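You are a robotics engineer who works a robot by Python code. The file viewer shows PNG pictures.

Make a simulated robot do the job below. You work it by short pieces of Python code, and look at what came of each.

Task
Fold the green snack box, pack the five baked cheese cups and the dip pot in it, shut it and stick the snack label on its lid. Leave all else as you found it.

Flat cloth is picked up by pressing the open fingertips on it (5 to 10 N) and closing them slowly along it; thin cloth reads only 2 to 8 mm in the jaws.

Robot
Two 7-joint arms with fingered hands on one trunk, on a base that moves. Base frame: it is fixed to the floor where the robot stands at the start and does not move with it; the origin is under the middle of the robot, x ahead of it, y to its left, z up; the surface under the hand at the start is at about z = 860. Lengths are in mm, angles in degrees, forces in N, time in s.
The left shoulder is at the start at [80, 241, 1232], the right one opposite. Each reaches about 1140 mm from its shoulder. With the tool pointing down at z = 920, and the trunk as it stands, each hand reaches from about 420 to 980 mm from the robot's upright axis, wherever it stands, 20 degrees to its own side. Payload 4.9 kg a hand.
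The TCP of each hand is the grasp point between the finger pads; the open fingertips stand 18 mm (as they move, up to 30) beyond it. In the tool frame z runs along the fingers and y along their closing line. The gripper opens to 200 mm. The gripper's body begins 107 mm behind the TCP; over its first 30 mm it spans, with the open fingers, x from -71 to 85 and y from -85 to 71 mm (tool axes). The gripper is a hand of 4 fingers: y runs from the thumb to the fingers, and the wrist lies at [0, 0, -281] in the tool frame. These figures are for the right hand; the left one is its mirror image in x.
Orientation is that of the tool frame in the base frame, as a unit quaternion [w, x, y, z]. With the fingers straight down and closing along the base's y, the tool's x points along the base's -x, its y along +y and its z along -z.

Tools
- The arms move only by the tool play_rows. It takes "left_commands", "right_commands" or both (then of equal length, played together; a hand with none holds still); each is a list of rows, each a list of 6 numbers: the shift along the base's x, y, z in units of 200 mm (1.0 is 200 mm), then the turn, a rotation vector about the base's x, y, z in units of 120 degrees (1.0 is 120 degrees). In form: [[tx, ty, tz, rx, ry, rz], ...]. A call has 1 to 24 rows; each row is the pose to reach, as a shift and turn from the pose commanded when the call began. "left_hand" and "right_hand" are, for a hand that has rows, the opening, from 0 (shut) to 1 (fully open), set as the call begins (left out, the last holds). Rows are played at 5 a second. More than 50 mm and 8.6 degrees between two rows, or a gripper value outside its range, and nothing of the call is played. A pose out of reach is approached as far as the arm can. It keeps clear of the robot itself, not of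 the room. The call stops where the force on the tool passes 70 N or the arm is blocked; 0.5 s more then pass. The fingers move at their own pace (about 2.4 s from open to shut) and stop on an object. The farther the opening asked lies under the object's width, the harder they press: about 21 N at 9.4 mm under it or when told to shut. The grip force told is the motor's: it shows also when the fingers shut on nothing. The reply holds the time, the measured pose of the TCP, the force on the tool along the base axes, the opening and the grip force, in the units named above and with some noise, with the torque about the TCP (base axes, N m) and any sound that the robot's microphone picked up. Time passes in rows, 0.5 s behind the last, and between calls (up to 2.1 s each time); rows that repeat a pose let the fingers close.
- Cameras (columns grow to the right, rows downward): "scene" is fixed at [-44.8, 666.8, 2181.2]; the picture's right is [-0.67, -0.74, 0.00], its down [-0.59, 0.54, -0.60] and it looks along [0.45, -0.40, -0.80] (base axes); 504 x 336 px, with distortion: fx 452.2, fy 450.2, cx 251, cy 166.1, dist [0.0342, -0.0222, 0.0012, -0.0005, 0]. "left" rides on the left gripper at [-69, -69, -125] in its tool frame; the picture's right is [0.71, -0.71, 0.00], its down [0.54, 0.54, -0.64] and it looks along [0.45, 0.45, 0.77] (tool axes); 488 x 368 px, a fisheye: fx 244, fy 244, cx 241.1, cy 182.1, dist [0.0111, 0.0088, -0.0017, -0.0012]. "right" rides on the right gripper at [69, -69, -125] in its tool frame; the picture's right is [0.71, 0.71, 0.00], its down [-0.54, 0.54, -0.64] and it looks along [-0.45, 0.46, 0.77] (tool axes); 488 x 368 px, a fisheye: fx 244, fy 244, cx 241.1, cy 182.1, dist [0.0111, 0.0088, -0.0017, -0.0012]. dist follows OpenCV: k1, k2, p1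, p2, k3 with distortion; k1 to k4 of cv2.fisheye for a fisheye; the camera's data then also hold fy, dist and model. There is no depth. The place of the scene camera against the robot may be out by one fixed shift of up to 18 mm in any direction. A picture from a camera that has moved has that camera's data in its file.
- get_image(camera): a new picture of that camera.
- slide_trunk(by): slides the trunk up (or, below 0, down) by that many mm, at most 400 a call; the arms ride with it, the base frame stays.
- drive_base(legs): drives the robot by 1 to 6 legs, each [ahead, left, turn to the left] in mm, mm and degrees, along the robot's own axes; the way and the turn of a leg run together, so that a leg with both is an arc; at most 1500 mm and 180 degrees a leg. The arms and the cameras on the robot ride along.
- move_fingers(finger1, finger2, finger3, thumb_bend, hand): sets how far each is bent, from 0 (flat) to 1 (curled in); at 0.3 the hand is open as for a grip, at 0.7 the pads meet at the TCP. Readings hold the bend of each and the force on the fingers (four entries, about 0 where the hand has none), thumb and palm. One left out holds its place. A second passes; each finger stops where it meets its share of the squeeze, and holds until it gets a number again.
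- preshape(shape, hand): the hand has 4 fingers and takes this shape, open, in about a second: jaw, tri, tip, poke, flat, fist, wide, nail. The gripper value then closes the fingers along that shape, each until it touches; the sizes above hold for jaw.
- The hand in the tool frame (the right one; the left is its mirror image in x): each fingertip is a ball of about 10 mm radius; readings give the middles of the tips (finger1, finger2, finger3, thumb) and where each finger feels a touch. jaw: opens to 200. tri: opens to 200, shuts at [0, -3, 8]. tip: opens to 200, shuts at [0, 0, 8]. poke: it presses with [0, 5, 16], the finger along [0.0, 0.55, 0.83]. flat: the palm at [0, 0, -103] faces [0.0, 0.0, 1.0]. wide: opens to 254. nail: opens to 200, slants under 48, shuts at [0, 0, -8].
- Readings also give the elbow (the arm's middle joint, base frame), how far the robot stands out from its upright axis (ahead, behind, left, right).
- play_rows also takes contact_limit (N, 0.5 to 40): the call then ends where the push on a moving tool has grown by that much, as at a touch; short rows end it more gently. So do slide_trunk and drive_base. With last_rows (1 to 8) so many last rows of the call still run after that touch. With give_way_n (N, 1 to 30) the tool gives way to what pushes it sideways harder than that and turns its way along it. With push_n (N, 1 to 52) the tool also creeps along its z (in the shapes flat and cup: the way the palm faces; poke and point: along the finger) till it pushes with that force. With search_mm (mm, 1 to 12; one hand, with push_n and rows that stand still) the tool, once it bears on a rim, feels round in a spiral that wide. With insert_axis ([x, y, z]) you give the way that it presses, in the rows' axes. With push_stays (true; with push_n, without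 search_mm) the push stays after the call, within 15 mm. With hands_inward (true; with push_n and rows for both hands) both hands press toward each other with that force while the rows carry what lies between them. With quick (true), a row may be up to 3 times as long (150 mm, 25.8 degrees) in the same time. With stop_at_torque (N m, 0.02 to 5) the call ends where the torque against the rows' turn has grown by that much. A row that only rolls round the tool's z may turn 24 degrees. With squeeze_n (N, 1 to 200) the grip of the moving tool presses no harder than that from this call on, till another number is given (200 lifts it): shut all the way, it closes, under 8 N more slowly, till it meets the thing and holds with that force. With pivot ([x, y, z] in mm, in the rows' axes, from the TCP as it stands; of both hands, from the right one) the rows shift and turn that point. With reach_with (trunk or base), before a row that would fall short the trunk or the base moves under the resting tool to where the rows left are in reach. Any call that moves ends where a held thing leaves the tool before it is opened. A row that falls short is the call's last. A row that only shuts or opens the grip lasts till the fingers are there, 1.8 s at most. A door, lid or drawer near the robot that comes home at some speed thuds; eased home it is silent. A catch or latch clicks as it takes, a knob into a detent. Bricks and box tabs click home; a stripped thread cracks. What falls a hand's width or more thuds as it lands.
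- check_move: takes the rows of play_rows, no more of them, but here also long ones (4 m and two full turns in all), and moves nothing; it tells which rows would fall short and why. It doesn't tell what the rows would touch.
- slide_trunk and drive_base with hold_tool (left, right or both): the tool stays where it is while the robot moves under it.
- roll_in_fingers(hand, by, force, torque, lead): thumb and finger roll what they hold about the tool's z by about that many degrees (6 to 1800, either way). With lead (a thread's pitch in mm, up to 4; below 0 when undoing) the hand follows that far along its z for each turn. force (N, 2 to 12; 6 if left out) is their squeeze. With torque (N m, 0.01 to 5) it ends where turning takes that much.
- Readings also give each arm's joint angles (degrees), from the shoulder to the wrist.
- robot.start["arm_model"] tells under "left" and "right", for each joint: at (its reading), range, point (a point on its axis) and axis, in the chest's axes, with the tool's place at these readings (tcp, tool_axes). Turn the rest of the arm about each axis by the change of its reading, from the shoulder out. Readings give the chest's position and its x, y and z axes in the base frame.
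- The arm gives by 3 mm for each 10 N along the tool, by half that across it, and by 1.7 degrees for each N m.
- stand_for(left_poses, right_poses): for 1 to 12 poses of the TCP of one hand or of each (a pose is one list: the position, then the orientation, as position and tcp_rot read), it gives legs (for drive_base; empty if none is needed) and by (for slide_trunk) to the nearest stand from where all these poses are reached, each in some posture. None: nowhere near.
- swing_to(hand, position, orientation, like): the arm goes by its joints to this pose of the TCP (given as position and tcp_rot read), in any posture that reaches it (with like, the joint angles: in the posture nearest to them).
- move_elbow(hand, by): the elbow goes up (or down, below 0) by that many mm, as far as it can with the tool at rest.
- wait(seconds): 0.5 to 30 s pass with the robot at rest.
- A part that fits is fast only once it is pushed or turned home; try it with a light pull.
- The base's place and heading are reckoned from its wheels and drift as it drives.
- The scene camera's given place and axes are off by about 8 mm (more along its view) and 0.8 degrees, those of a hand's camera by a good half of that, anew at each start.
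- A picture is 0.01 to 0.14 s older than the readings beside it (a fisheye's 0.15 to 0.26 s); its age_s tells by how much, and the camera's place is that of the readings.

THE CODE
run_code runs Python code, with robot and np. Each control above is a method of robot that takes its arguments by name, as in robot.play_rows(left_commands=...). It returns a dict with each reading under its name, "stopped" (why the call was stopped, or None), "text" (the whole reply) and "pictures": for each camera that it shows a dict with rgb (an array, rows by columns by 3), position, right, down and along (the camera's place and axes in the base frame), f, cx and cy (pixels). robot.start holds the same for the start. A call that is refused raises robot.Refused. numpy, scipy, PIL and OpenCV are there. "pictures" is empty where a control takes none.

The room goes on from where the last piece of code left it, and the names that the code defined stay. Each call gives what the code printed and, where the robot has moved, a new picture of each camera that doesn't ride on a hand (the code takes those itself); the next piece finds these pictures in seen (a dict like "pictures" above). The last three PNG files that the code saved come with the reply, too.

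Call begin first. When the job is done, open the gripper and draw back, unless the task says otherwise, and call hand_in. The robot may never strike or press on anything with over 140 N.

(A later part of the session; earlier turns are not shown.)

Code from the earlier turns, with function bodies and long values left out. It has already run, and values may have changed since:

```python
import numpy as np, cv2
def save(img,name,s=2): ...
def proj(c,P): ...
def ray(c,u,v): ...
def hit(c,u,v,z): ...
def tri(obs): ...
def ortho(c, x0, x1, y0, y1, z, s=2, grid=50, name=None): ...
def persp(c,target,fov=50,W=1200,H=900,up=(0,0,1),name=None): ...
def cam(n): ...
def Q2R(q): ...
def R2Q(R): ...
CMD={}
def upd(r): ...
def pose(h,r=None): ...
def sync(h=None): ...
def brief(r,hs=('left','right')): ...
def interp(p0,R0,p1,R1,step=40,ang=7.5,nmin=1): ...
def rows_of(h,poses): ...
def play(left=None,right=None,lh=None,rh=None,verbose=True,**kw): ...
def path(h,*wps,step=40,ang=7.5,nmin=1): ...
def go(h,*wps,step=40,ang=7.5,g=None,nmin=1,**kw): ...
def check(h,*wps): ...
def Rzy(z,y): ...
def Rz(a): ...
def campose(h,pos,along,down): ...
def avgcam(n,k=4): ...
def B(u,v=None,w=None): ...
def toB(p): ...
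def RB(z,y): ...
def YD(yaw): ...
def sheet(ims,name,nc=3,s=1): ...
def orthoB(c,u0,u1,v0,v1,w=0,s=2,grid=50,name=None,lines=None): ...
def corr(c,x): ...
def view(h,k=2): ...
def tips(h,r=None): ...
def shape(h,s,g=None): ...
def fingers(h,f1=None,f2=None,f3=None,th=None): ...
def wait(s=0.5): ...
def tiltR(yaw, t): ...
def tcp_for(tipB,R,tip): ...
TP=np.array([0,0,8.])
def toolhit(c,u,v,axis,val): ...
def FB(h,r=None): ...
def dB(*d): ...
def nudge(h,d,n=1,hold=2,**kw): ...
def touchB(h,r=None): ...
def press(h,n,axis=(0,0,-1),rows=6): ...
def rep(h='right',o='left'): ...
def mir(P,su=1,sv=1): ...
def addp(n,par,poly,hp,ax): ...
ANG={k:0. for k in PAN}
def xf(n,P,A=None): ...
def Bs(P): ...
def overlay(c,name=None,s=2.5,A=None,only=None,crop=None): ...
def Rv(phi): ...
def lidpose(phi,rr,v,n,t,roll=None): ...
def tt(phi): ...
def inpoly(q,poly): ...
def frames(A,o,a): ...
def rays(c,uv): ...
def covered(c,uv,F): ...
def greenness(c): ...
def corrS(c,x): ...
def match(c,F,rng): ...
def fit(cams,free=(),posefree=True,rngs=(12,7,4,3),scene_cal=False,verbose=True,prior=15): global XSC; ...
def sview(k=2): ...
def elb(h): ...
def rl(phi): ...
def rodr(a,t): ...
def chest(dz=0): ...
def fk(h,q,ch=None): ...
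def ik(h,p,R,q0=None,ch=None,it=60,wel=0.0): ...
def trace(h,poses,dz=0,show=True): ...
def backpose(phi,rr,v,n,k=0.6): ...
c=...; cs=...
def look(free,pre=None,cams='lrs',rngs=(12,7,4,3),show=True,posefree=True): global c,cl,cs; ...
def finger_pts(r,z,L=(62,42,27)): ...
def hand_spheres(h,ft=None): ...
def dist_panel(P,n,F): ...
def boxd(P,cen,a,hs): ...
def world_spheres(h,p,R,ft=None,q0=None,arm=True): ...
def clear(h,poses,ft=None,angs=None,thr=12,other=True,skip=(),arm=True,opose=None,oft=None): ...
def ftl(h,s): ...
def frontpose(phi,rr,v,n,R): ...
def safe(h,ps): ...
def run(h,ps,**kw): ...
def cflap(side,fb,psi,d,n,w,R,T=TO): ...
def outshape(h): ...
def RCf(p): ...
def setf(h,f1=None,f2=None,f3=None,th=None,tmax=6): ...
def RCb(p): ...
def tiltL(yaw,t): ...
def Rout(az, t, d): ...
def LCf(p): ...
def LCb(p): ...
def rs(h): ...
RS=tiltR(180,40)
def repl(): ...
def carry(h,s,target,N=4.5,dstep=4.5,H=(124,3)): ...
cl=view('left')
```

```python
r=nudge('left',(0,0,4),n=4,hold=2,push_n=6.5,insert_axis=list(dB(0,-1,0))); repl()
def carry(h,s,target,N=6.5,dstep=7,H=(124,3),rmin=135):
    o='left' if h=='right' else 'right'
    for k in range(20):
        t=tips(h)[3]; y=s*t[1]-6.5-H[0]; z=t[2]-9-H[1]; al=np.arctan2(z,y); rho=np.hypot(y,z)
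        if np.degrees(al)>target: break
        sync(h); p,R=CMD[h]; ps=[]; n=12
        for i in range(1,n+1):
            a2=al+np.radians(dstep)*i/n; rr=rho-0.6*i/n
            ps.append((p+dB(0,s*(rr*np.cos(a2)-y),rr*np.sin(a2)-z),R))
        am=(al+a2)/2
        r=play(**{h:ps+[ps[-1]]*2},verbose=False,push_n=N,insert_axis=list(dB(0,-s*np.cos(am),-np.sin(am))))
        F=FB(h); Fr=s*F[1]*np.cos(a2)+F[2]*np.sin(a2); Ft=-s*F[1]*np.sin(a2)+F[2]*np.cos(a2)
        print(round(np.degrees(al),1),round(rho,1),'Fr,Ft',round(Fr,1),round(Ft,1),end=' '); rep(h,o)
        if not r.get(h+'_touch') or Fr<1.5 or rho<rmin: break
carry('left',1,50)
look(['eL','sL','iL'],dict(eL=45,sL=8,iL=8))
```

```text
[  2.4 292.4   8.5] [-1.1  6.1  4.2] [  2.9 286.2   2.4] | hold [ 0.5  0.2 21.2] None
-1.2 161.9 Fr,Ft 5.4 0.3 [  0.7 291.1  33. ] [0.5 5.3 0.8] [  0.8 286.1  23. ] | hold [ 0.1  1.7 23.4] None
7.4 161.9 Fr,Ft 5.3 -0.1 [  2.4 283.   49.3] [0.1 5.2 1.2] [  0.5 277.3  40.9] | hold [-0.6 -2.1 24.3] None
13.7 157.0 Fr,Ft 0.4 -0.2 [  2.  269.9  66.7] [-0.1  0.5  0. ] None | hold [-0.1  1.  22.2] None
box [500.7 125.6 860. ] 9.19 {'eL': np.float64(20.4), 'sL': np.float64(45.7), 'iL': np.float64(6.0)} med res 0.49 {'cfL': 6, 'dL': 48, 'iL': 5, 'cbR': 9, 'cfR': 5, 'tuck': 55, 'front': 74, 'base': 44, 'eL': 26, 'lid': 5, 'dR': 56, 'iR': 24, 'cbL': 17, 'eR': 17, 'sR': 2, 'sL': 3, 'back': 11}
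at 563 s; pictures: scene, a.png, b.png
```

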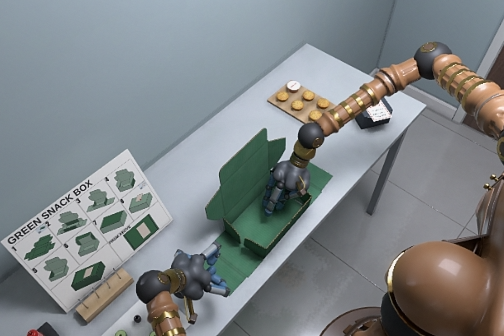

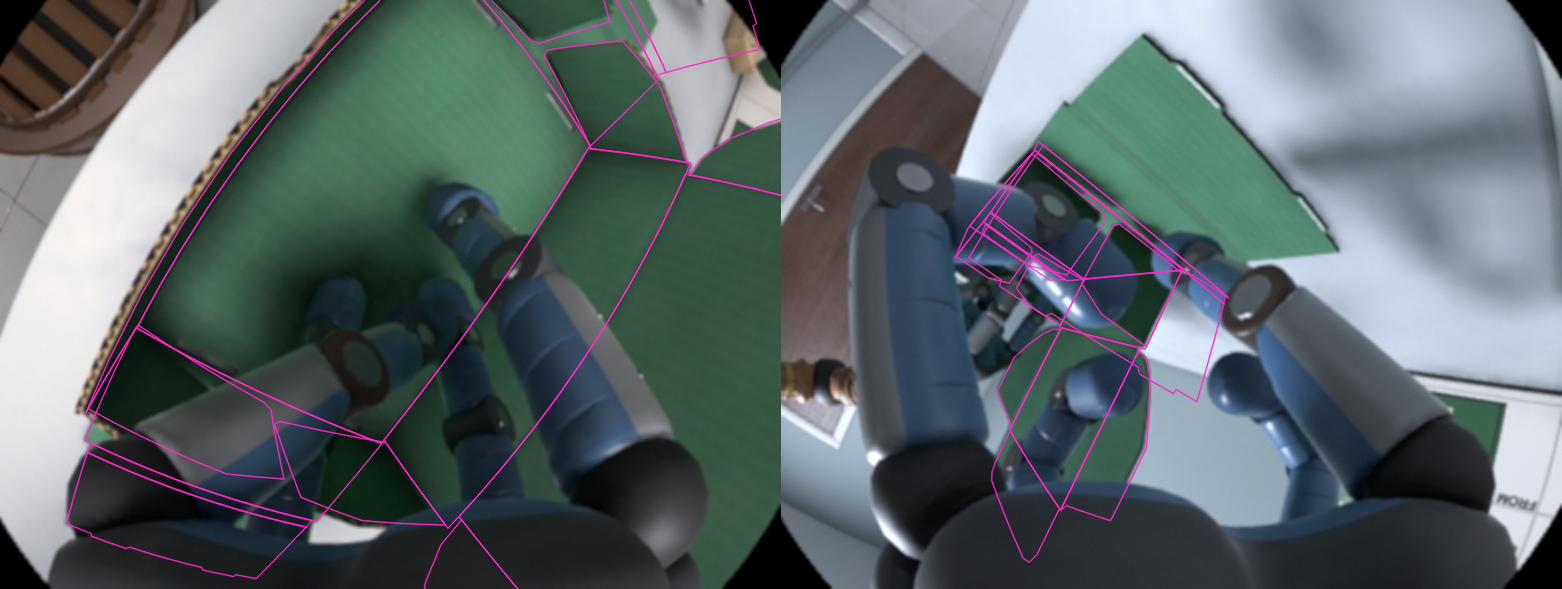

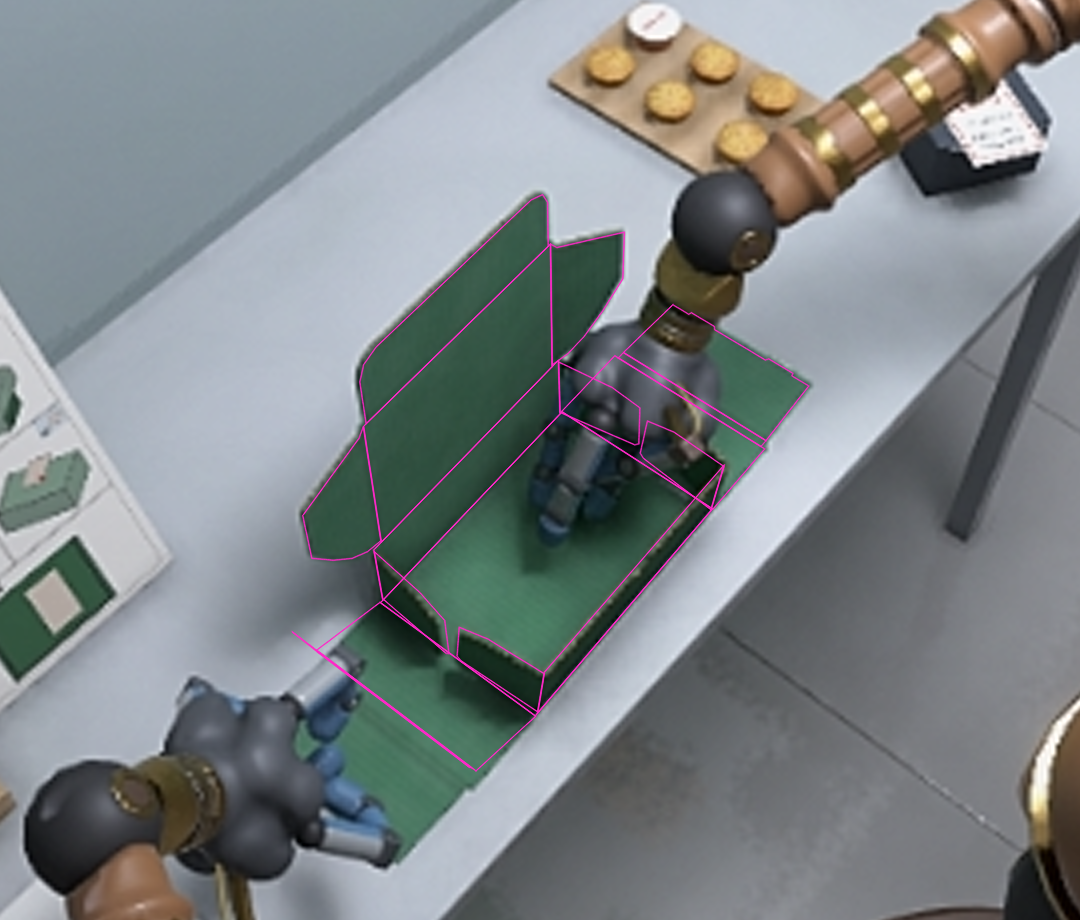

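```python
ANG.update(eL=0,sL=0,iL=0); sync('left')
def nail_on(h,s,edge,u=0,RS_=None):
    o='left' if h=='right' else 'right'; R=RS_
    go(h,(tcp_for((u,s*(edge+19),60),R,TP),R),(tcp_for((u,s*(edge+19),18),R,TP),R),verbose=False); rs(h)
    go(h,(tcp_for((u,s*(edge+19),4),R,TP),R),step=2,contact_limit=2,verbose=False)
    wait(0.5); rep(h,o)
    for d in [7,3,2,2,2,2,2]:
        nudge(h,(0,-s*d,0.3),n=2); rep(h,o)
        if abs(FB(h)[1])>2.5+0.35*FB(h)[2]: break
nail_on('left',1,286,RS_=RS)
r=nudge('left',(0,0,4),n=4,hold=2,push_n=7,insert_axis=list(dB(0,-1,0))); repl()
carry('left',1,58,N=7.5,dstep=9,H=(204,3),rmin=70)
look(['eL','sL','iL'],dict(eL=0,sL=35,iL=25))
```

```text
[  0.7 304.4   9.3] [-0.5 -0.4  1.2] [-1.000e-01  3.054e+02 -2.000e-01] | hold [-0.2 -1.6 25.1] None
[ -1.2 297.4   9.8] [0.1 1.6 3.1] [ -2.7 293.3   1. ] | hold [-0.1  0.9 23.3] None
[  1.2 294.9   9.5] [-0.1  1.5  4. ] [-1.000e-01  2.895e+02 -3.000e-01] | hold [ 0.3  0.5 21.7] None
[  1.4 294.9   8.8] [0.2 2.  3.6] [  1.2 294.1   0.5] | hold [ 0.5 -1.5 20.7] None
[  1.  292.5  10.4] [0.4 4.2 2.9] [  1.  285.7   2.5] | hold [ 0.1 -1.  23.9] None
[  0.8 293.   10.6] [ 0.1  5.8 -0.3] [ -0.7 287.1   1.3] | hold [-0.2  0.7 23.4] None
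-1.0 82.5 Fr,Ft 6.2 -0.1 [  1.6 291.7  26.8] [1.4 6.1 0.8] [  0.  286.1  17.7] | hold [-0.1 -3.4 22.1] None
10.3 82.6 Fr,Ft 7.7 -0.3 [ -0.4 287.2  39.1] [1.4 7.3 2.2] [ -2.  281.5  27.5] | hold [-0.5  0.1 22.2] None
19.5 81.3 Fr,Ft 7.6 -0.6 [  0.4 281.8  50.9] [1.6 6.9 3. ] [ -1.6 277.   39.6] | hold [ 0.   0.9 23.7] None
28.6 81.2 Fr,Ft 7.5 -1.3 [  0.5 272.6  62.7] [1.3 6.7 3.5] [ -1.7 266.8  53.9] | hold [ 0.4 -2.5 19.9] None
39.3 80.2 Fr,Ft 6.2 -1.5 [  0.8 264.6  71.8] [0.9 5.3 3.6] [ -1.3 256.8  63.1] | hold [-0.3 -0.5 22.5] None
47.9 80.7 Fr,Ft 6.5 -1.7 [2.000e-01 2.553e+02 7.940e+01] [0.3 5.  4.5] [ -1.2 249.7  71. ] | hold [ 0.   1.9 22.8] None
56.4 80.9 Fr,Ft 7.3 -0.8 [  0.5 241.   84.4] [-0.2  3.8  6.3] [ -0.9 234.8  75.8] | hold [-0.  -2.7 24.6] None
box [501.3 125.  860. ] 9.18 {'eL': np.float64(-1.4), 'sL': np.float64(44.1), 'iL': np.float64(30.1)} med res 0.46 {'sL': 55, 'cfL': 11, 'dL': 54, 'iL': 64, 'tuck': 56, 'front': 74, 'base': 41, 'eL': 52, 'lid': 5, 'back': 13, 'cbL': 21, 'dR': 56, 'cbR': 7, 'cfR': 3, 'eR': 17, 'sR': 3, 'iR': 23}
at 598 s; pictures: scene, a.png, b.png
```

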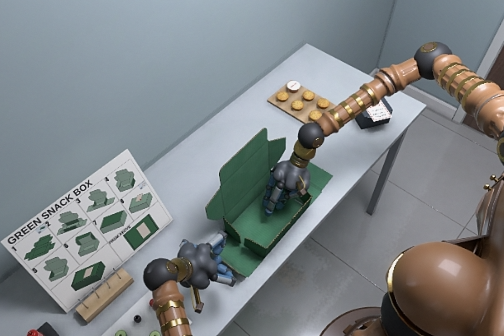

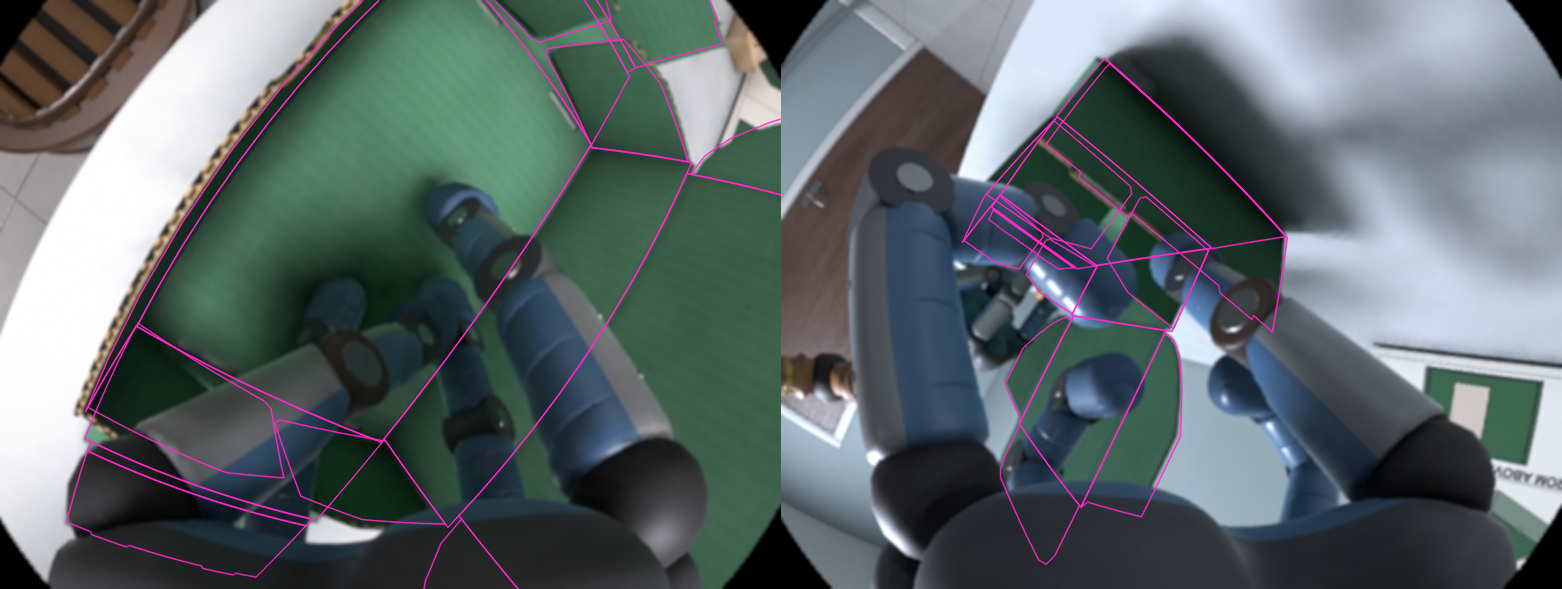

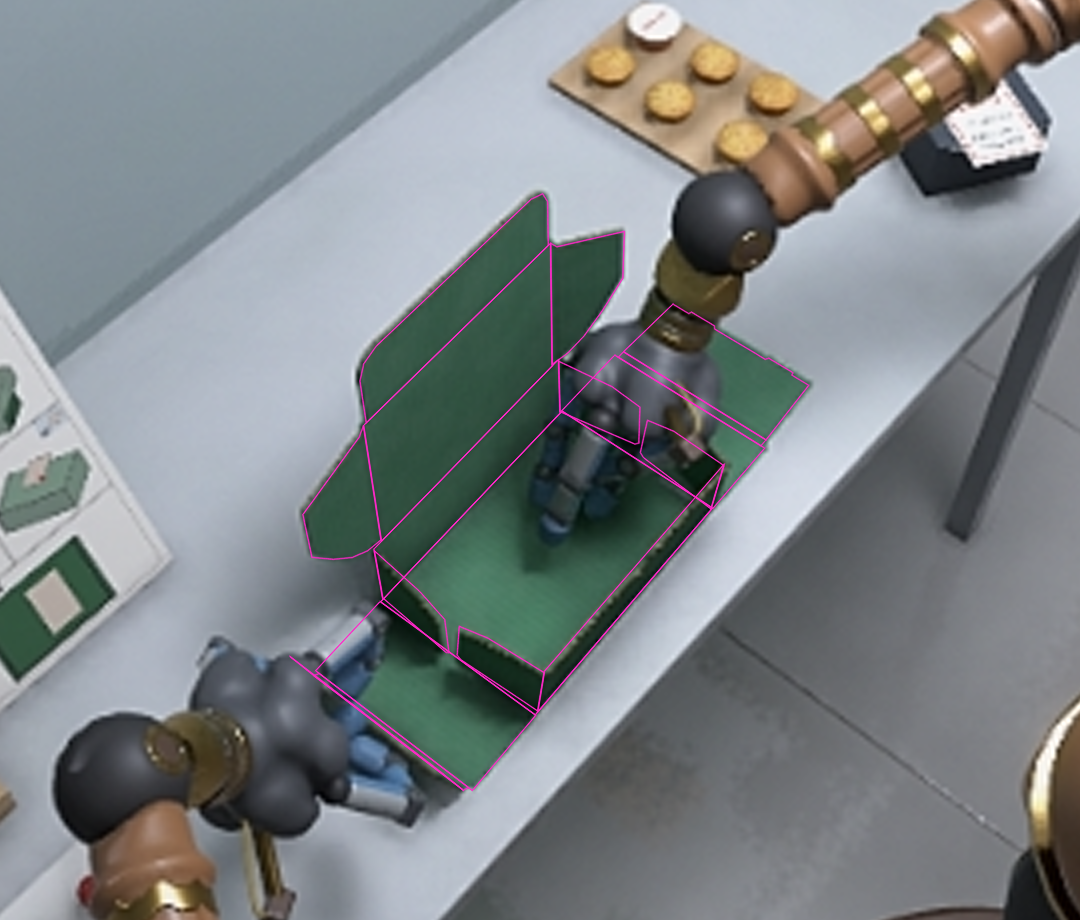

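```python
sync('left'); nudge('left',(0,6,12),n=3,hold=0); nudge('left',(0,60,0),n=3,hold=0); rs('left')
look(['eL','sL','iL'],dict(eL=0,sL=25,iL=12))
print(xf('iL',[[0,212,0],[0,286,0]]))
```

```text
box [500.7 124.7 860. ] 9.07 {'eL': np.float64(-2.9), 'sL': np.float64(35.1), 'iL': np.float64(4.4)} med res 0.42 {'sL': 12, 'cfL': 9, 'dL': 59, 'iL': 34, 'tuck': 65, 'front': 77, 'base': 44, 'eL': 44, 'lid': 5, 'back': 18, 'cbL': 25, 'dR': 57, 'iR': 24, 'cbR': 6, 'cfR': 3, 'eR': 17, 'sR': 2}
[[  0.         210.66352823   2.65438735]
 [  0.         270.03030029  46.83115019]]
at 601 s; pictures: scene, a.png, b.png
```

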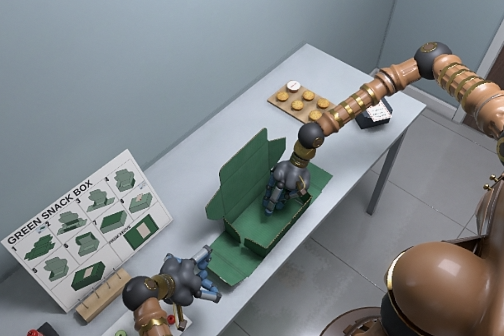

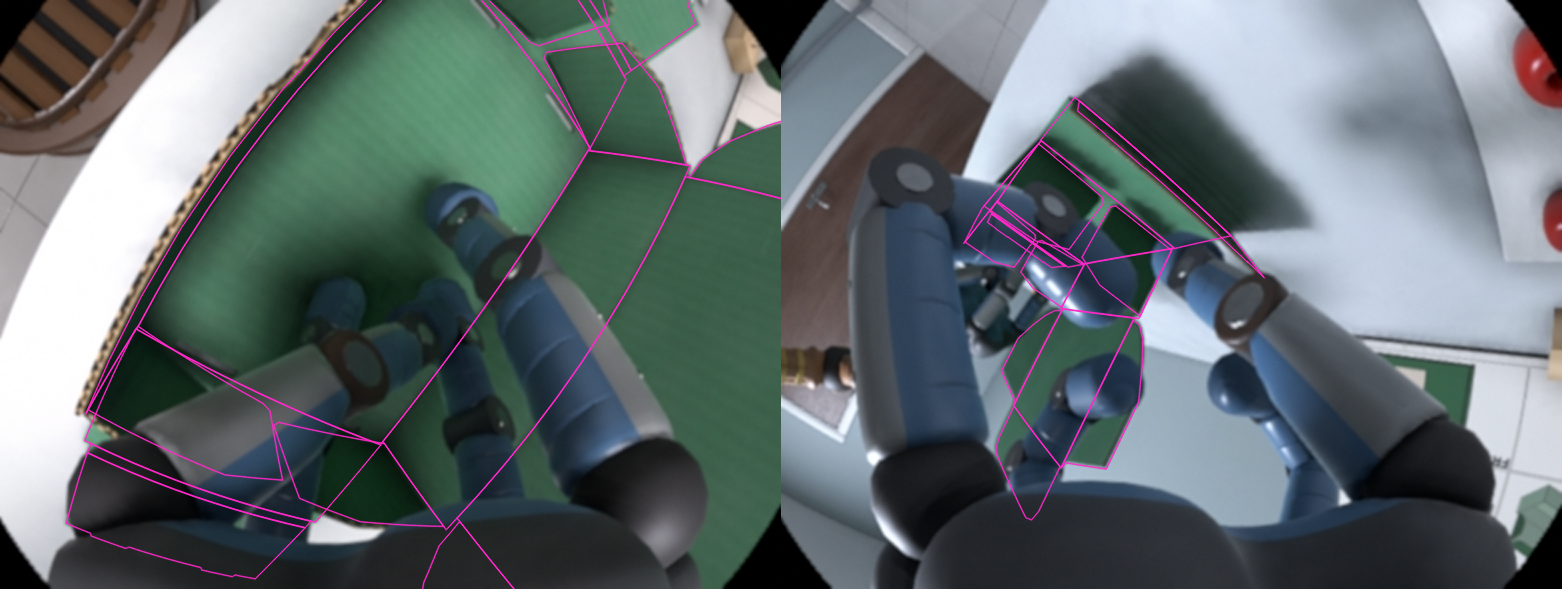

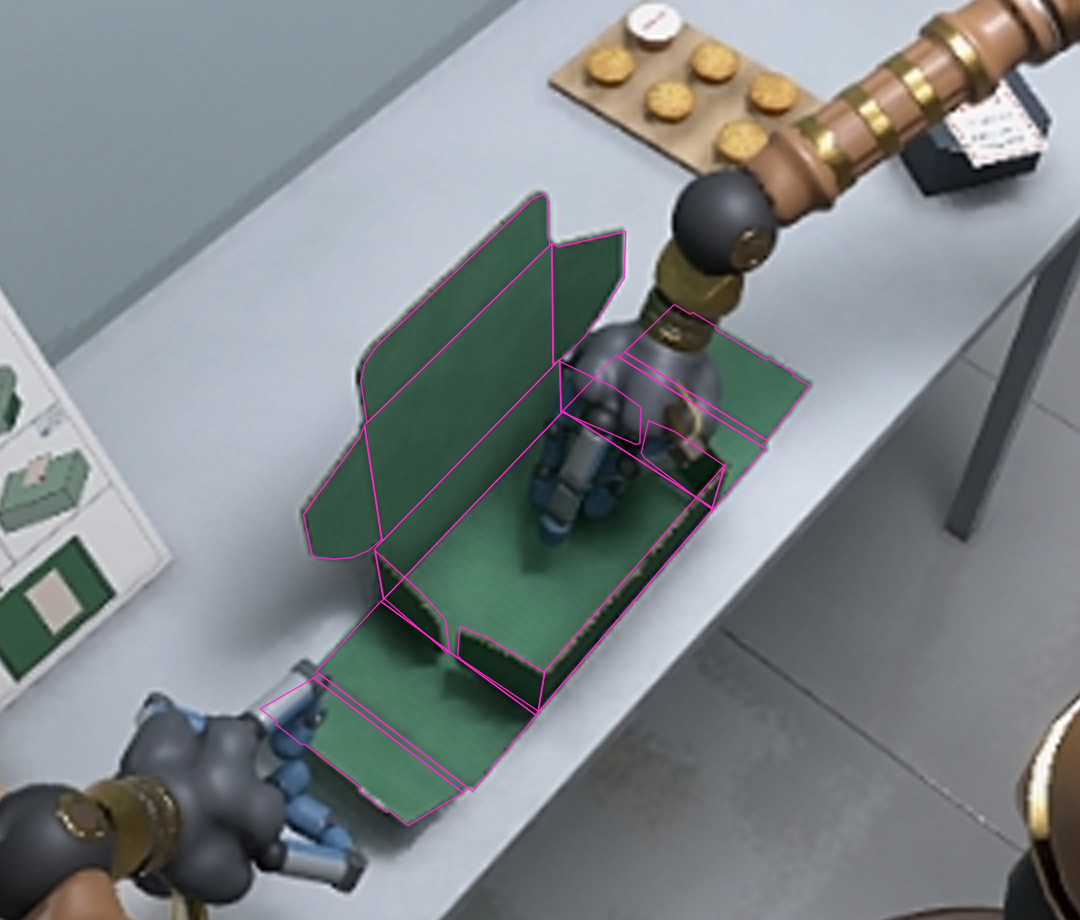

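```python
ANG.update(eL=0,sL=28,iL=7)
def endpt(s,e,th,l,n,u=0):
    a=np.radians(e); b=np.radians(e+th)
    y=124+80*np.cos(a)+l*np.cos(b)+n*np.sin(b); z=3+80*np.sin(a)+l*np.sin(b)-n*np.cos(b)
    return np.array([u,s*y,z])
def endang(S,e,th): return {'e'+S:e,'s'+S:min(th*0.7,90),'i'+S:th-min(th*0.7,90)}
def RL(t): return tiltR(180,t)
es=np.arange(0,91,3.75)
st=[(e,np.interp(e,[0,15,90],[35,45,48])) for e in es]
w1=[(tcp_for(endpt(1,e,th,66,14,-20),RL(np.interp(e,[0,45,90],[42,42,34])),TP),RL(np.interp(e,[0,45,90],[42,42,34]))) for e,th in st]
pre=path('left',(tcp_for((-20,302,45),RL(42),TP),RL(42)),(tcp_for((-20,298,24),RL(42),TP),RL(42)),(tcp_for((-20,268,24),RL(42),TP),RL(42)),step=12)
clear('left',pre+w1,angs=[{}]*len(pre)+[endang('L',e,th) for e,th in st],thr=15);
```

```text
left n 35 joint margin (24, 4) | iL-thT -2@14, iL-thd 2@10, dL-f3m 8@28, iL-f3d 8@9, lid-f3m 11@34, iL-f1d 12@9, iL-f3m 13@9, dL-f3p 13@29, table-thT 14@6
at 601 s; pictures: none, as the robot has not moved
```

```python
run('left',pre); run('left',w1[:17]+[w1[16]]*2,contact_limit=8); repl()
look(['eL','sL','front','back'],endang('L',60,45))
```

```text
[-19.3 158.8 141.5] [-0.2  1.2  0.1] [-17.3 153.5 131.9] | hold [ 0.3 -0.8 20.6] None
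box [499.4 123.3 860. ] 9.49 {'eL': np.float64(44.2), 'sL': np.float64(58.9), 'front': np.float64(87.3), 'back': np.float64(84.9)} med res 0.78 {'sL': 7, 'cfL': 12, 'dL': 33, 'iL': 15, 'cfR': 10, 'tuck': 52, 'front': 132, 'base': 67, 'eL': 30, 'lid': 4, 'dR': 38, 'eR': 28, 'cbR': 8, 'cbL': 5, 'sR': 2, 'iR': 25, 'back': 1}
at 612 s; pictures: scene, a.png, b.png
```

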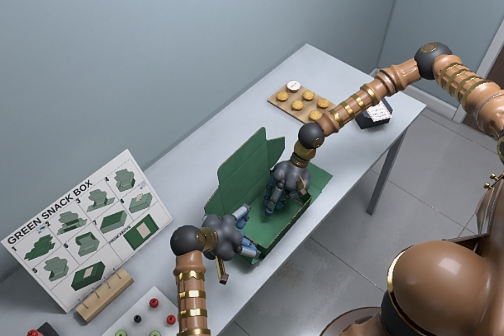

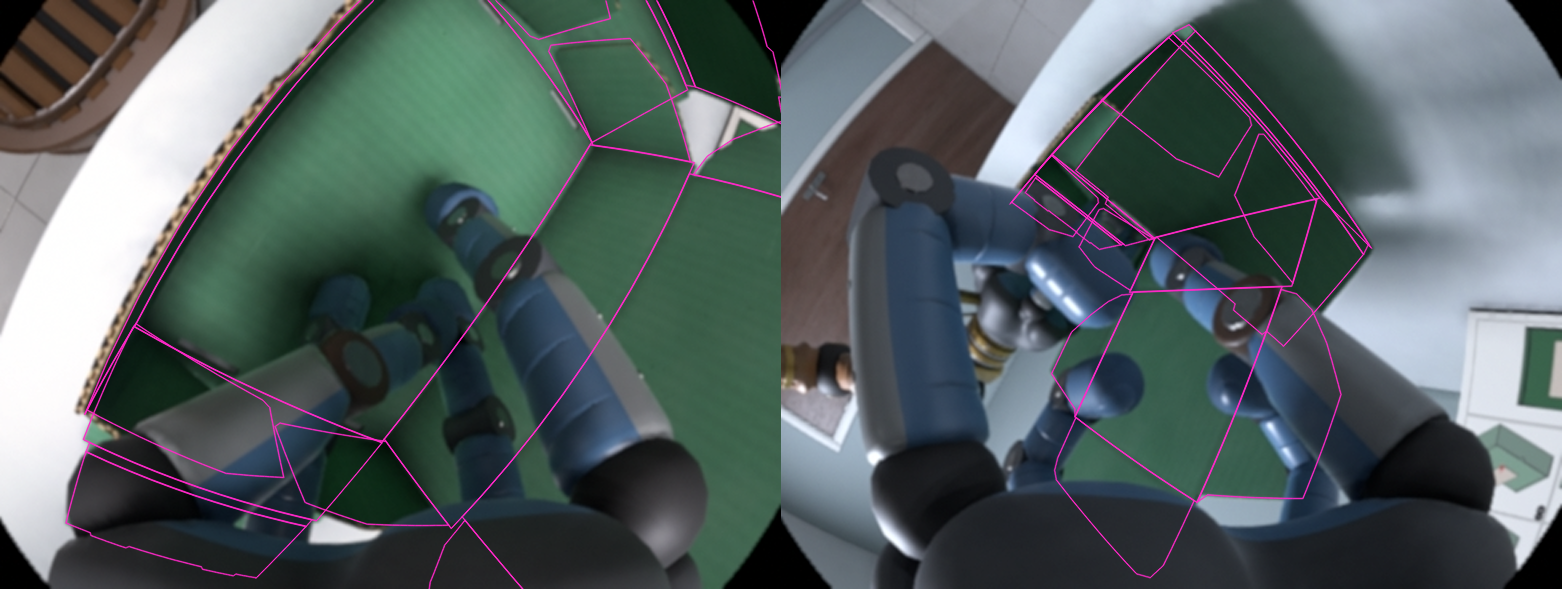

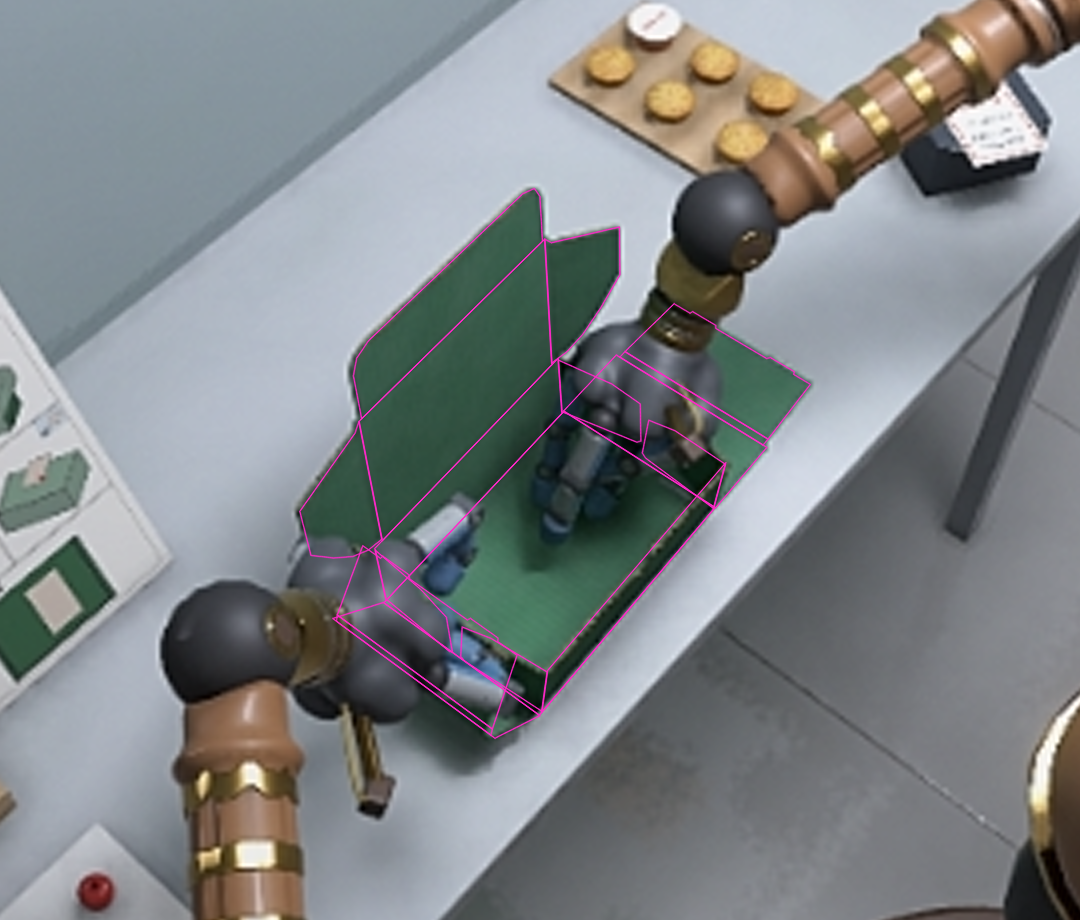

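```python
def w_end(s,e,th,l,R,n=14,u=-20,T=TP): return (tcp_for(endpt(s,e,th,l,n,u),R,T),R)
ps=path('left',w_end(1,44,66,64,RL(42),17),w_end(1,44,64,48,RL(42),15),step=5)
es=np.arange(46,91,4)
ps2=[w_end(1,e,60,48,RL(np.interp(e,[45,90],[42,36]))) for e in es]
clear('left',ps+ps2,angs=[{}]*len(ps)+[endang('L',e,60) for e in es],thr=12)
run('left',ps+ps2+[ps2[-1]]*2,contact_limit=8); repl()
look(['eL','sL','front','back'],endang('L',85,65))
```

```text
left n 21 joint margin (31, 5) | iL-thT -3@9, iL-thd 11@20
[-17.6  91.6 122.1] [0.1 0.8 0.9] [-17.7  84.3 112.1] | hold [ 0.1 -0.7 22.9] None
box [498.2 127.6 860. ] 9.46 {'eL': np.float64(78.8), 'sL': np.float64(56.8), 'front': np.float64(87.7), 'back': np.float64(84.5)} med res 0.52 {'sL': 13, 'cfL': 17, 'dL': 22, 'iL': 16, 'cbR': 6, 'cfR': 9, 'tuck': 48, 'front': 105, 'base': 96, 'eL': 42, 'cbL': 6, 'lid': 5, 'eR': 27, 'dR': 42, 'sR': 3, 'iR': 24, 'back': 1}
at 619 s; pictures: scene, a.png, b.png
```

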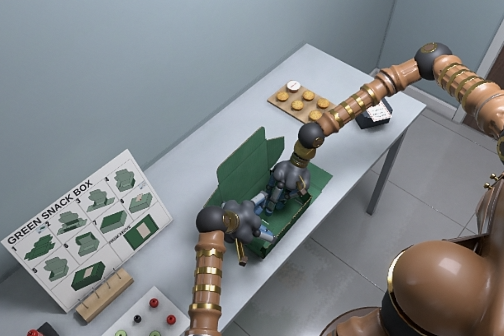

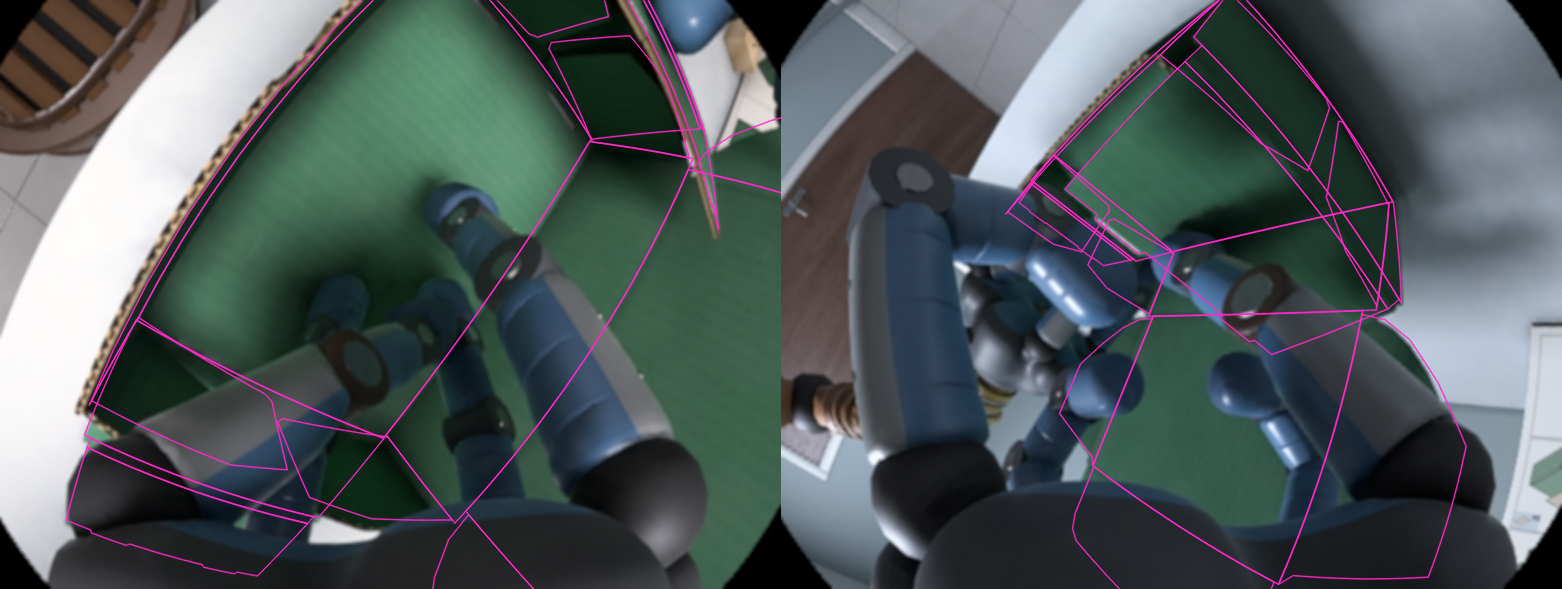

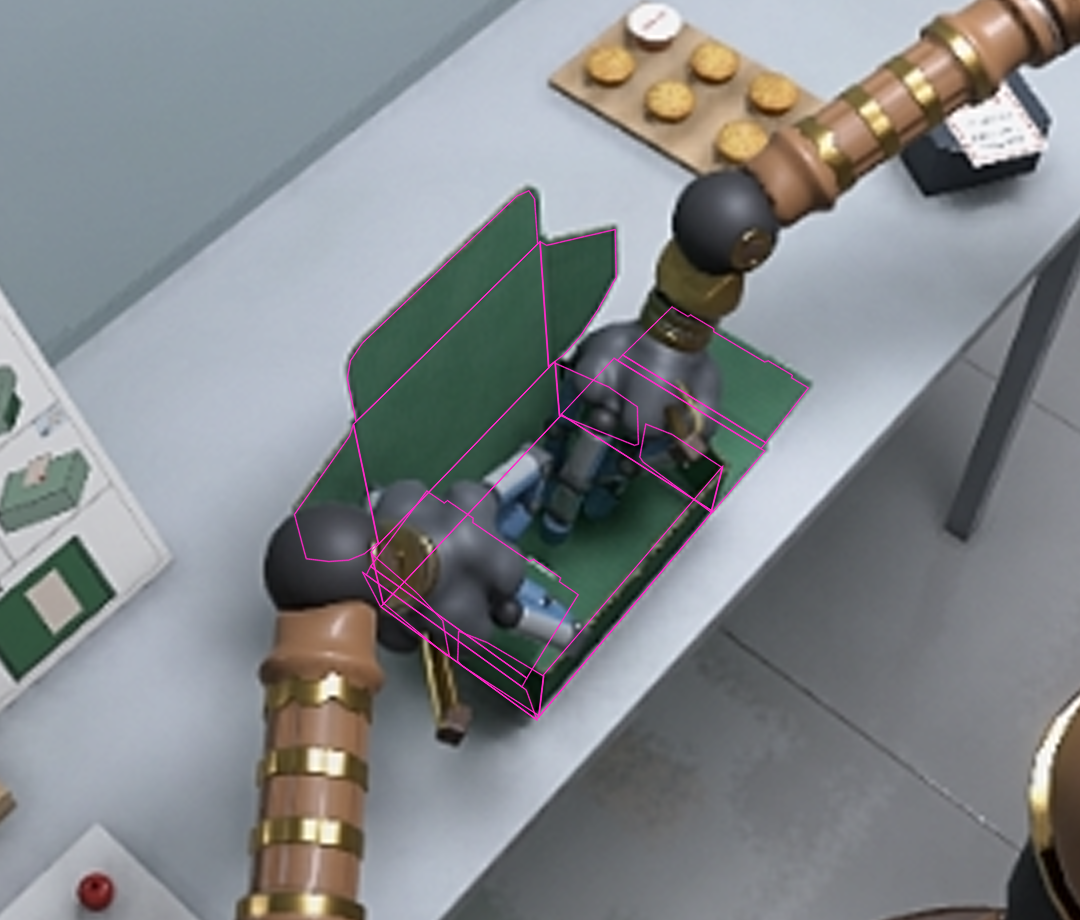

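```python
ths=np.arange(64,109,4)
ps2=[w_end(1,92,th,np.interp(th,[60,90],[48,52]),RL(np.interp(th,[60,108],[36,22]))) for th in ths]
clear('left',ps2,angs=[endang('L',90,t) for t in ths],thr=12)
run('left',ps2+[ps2[-1]]*2,contact_limit=8); repl()
look(['eL','sL','iL','front','back'],endang('L',88,110)); save(c['rgb'][0:200,290:488],'c.png',5)
```

```text
left n 12 joint margin (21, 10) | iL-thT -4@5, iL-thd 2@11, iL-thm 11@11
[-18.5  68.9  78.7] [ 0.4 -0.   1.7] [-16.1  69.3  68.7] | hold [ 0.5  0.4 18.8] None
box [499.7 124.9 860. ] 9.27 {'eL': np.float64(85.5), 'sL': np.float64(67.6), 'iL': np.float64(40.8), 'front': np.float64(86.9), 'back': np.float64(84.6)} med res 0.43 {'sL': 3, 'cfL': 21, 'dL': 36, 'iL': 2, 'cbR': 8, 'cfR': 13, 'base': 88, 'front': 100, 'eL': 50, 'cbL': 9, 'back': 2, 'dR': 32, 'iR': 29, 'eR': 17, 'sR': 2, 'tuck': 47, 'lid': 3}
at 623 s; pictures: scene, a.png, b.png, c.png
```

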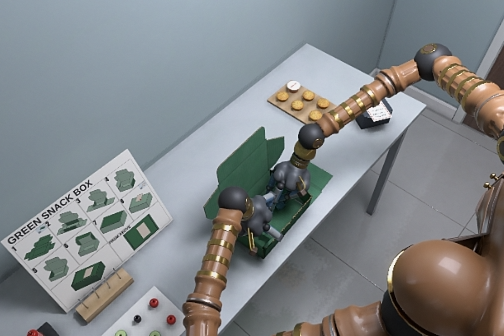

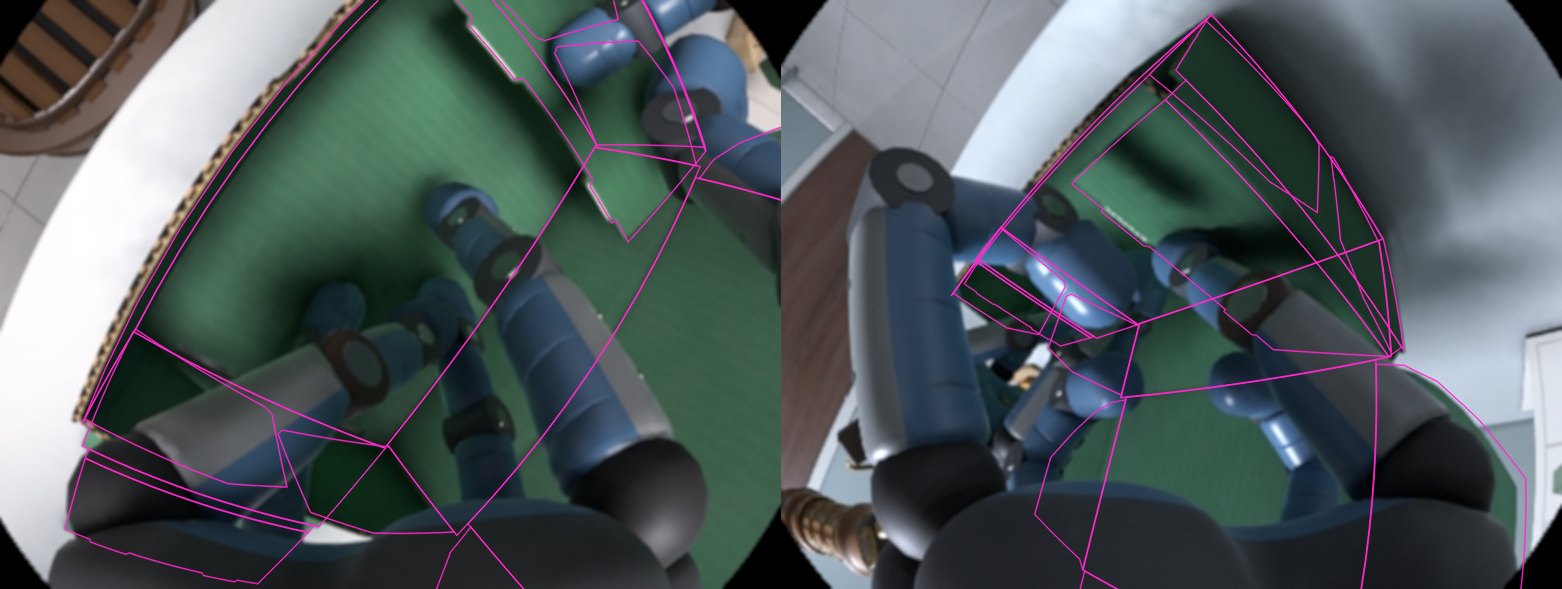

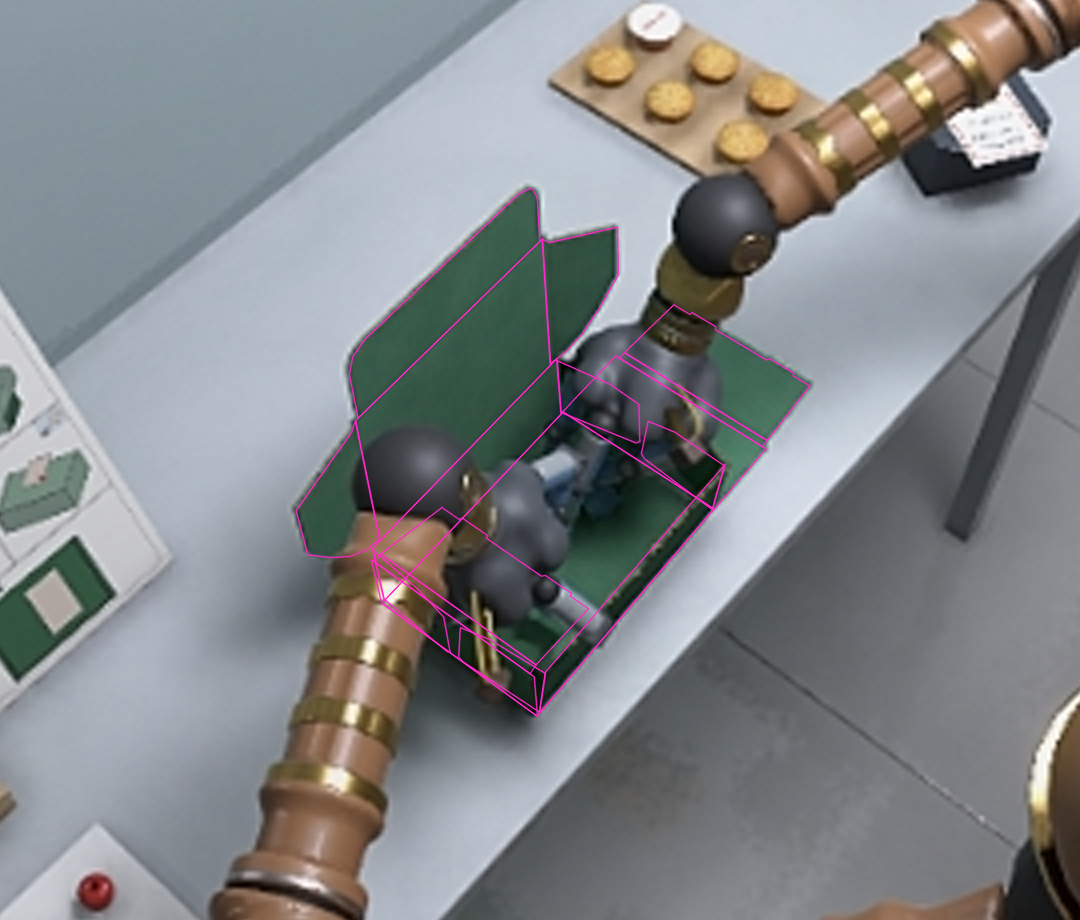

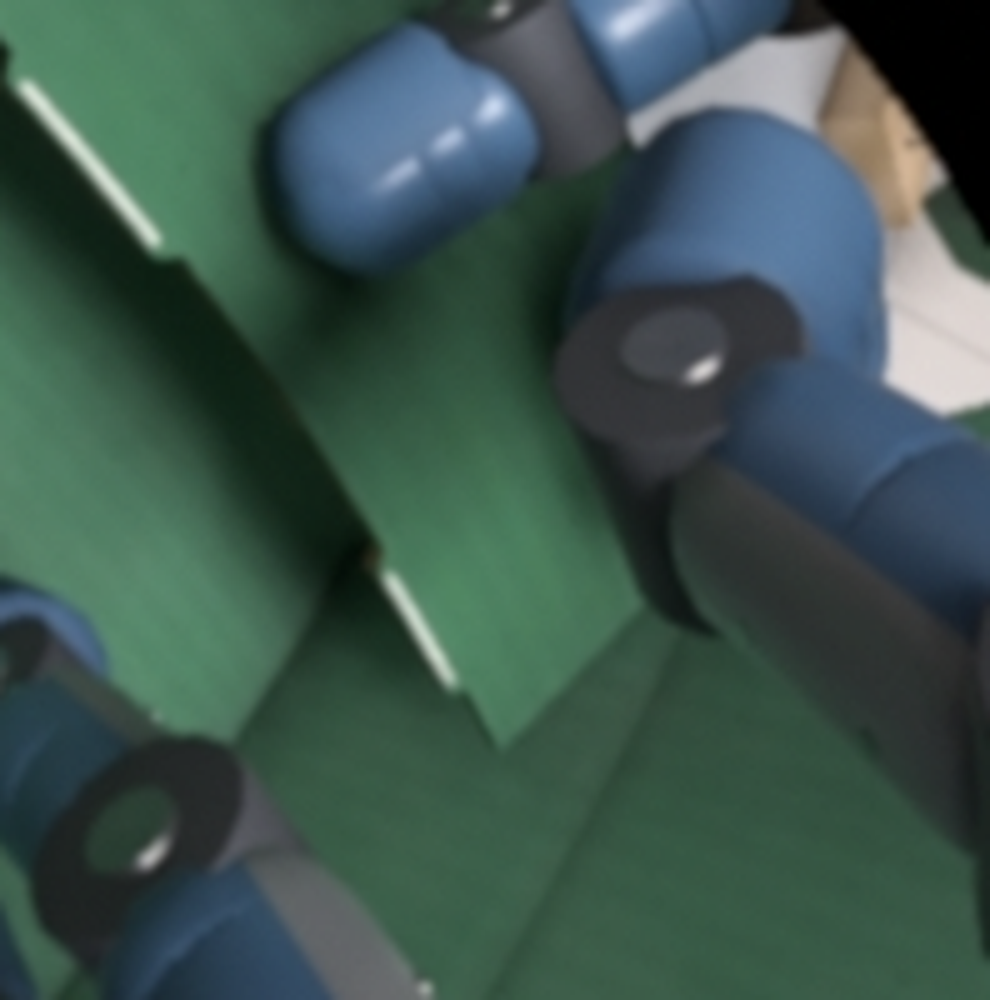

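```python
back=ps2[::-1]+[w_end(1,e,58,50,RL(38)) for e in np.arange(88,43,-5)]
run('left',back); repl()
run('left',path('left',(CMD['left'][0]+dB(0,35,45),RL(25))))
shape('left','flat'); wait(2.5); rs('left')
look(['eL','sL','iL','front','back'],endang('L',56,62)); print(xf('iL',[[0,212,0],[0,286,0]]),tips('left').round(0))
```

```text
[-19.7 178.7 115.9] [-0.4 -0.5  0.3] None | hold [-0.7 -2.5 20.7] None
box [499.9 123.6 860. ] 9.29 {'eL': np.float64(59.3), 'sL': np.float64(32.1), 'iL': np.float64(47.3), 'front': np.float64(86.8), 'back': np.float64(84.5)} med res 0.51 {'sL': 15, 'dL': 40, 'cfL': 12, 'iL': 14, 'cbR': 9, 'cfR': 18, 'base': 74, 'front': 148, 'eL': 43, 'dR': 38, 'eR': 28, 'iR': 24, 'cbL': 5, 'sR': 2, 'tuck': 47, 'lid': 3, 'back': 2}
[[  0.         164.67357087  79.27128538]
 [  0.         109.09325953 128.12646926]] [[-52. 206. 152.]
 [-19. 179. 164.]
 [ 12. 209. 151.]
 [-20. 199. 187.]]
at 634 s; pictures: scene, a.png, b.png
```

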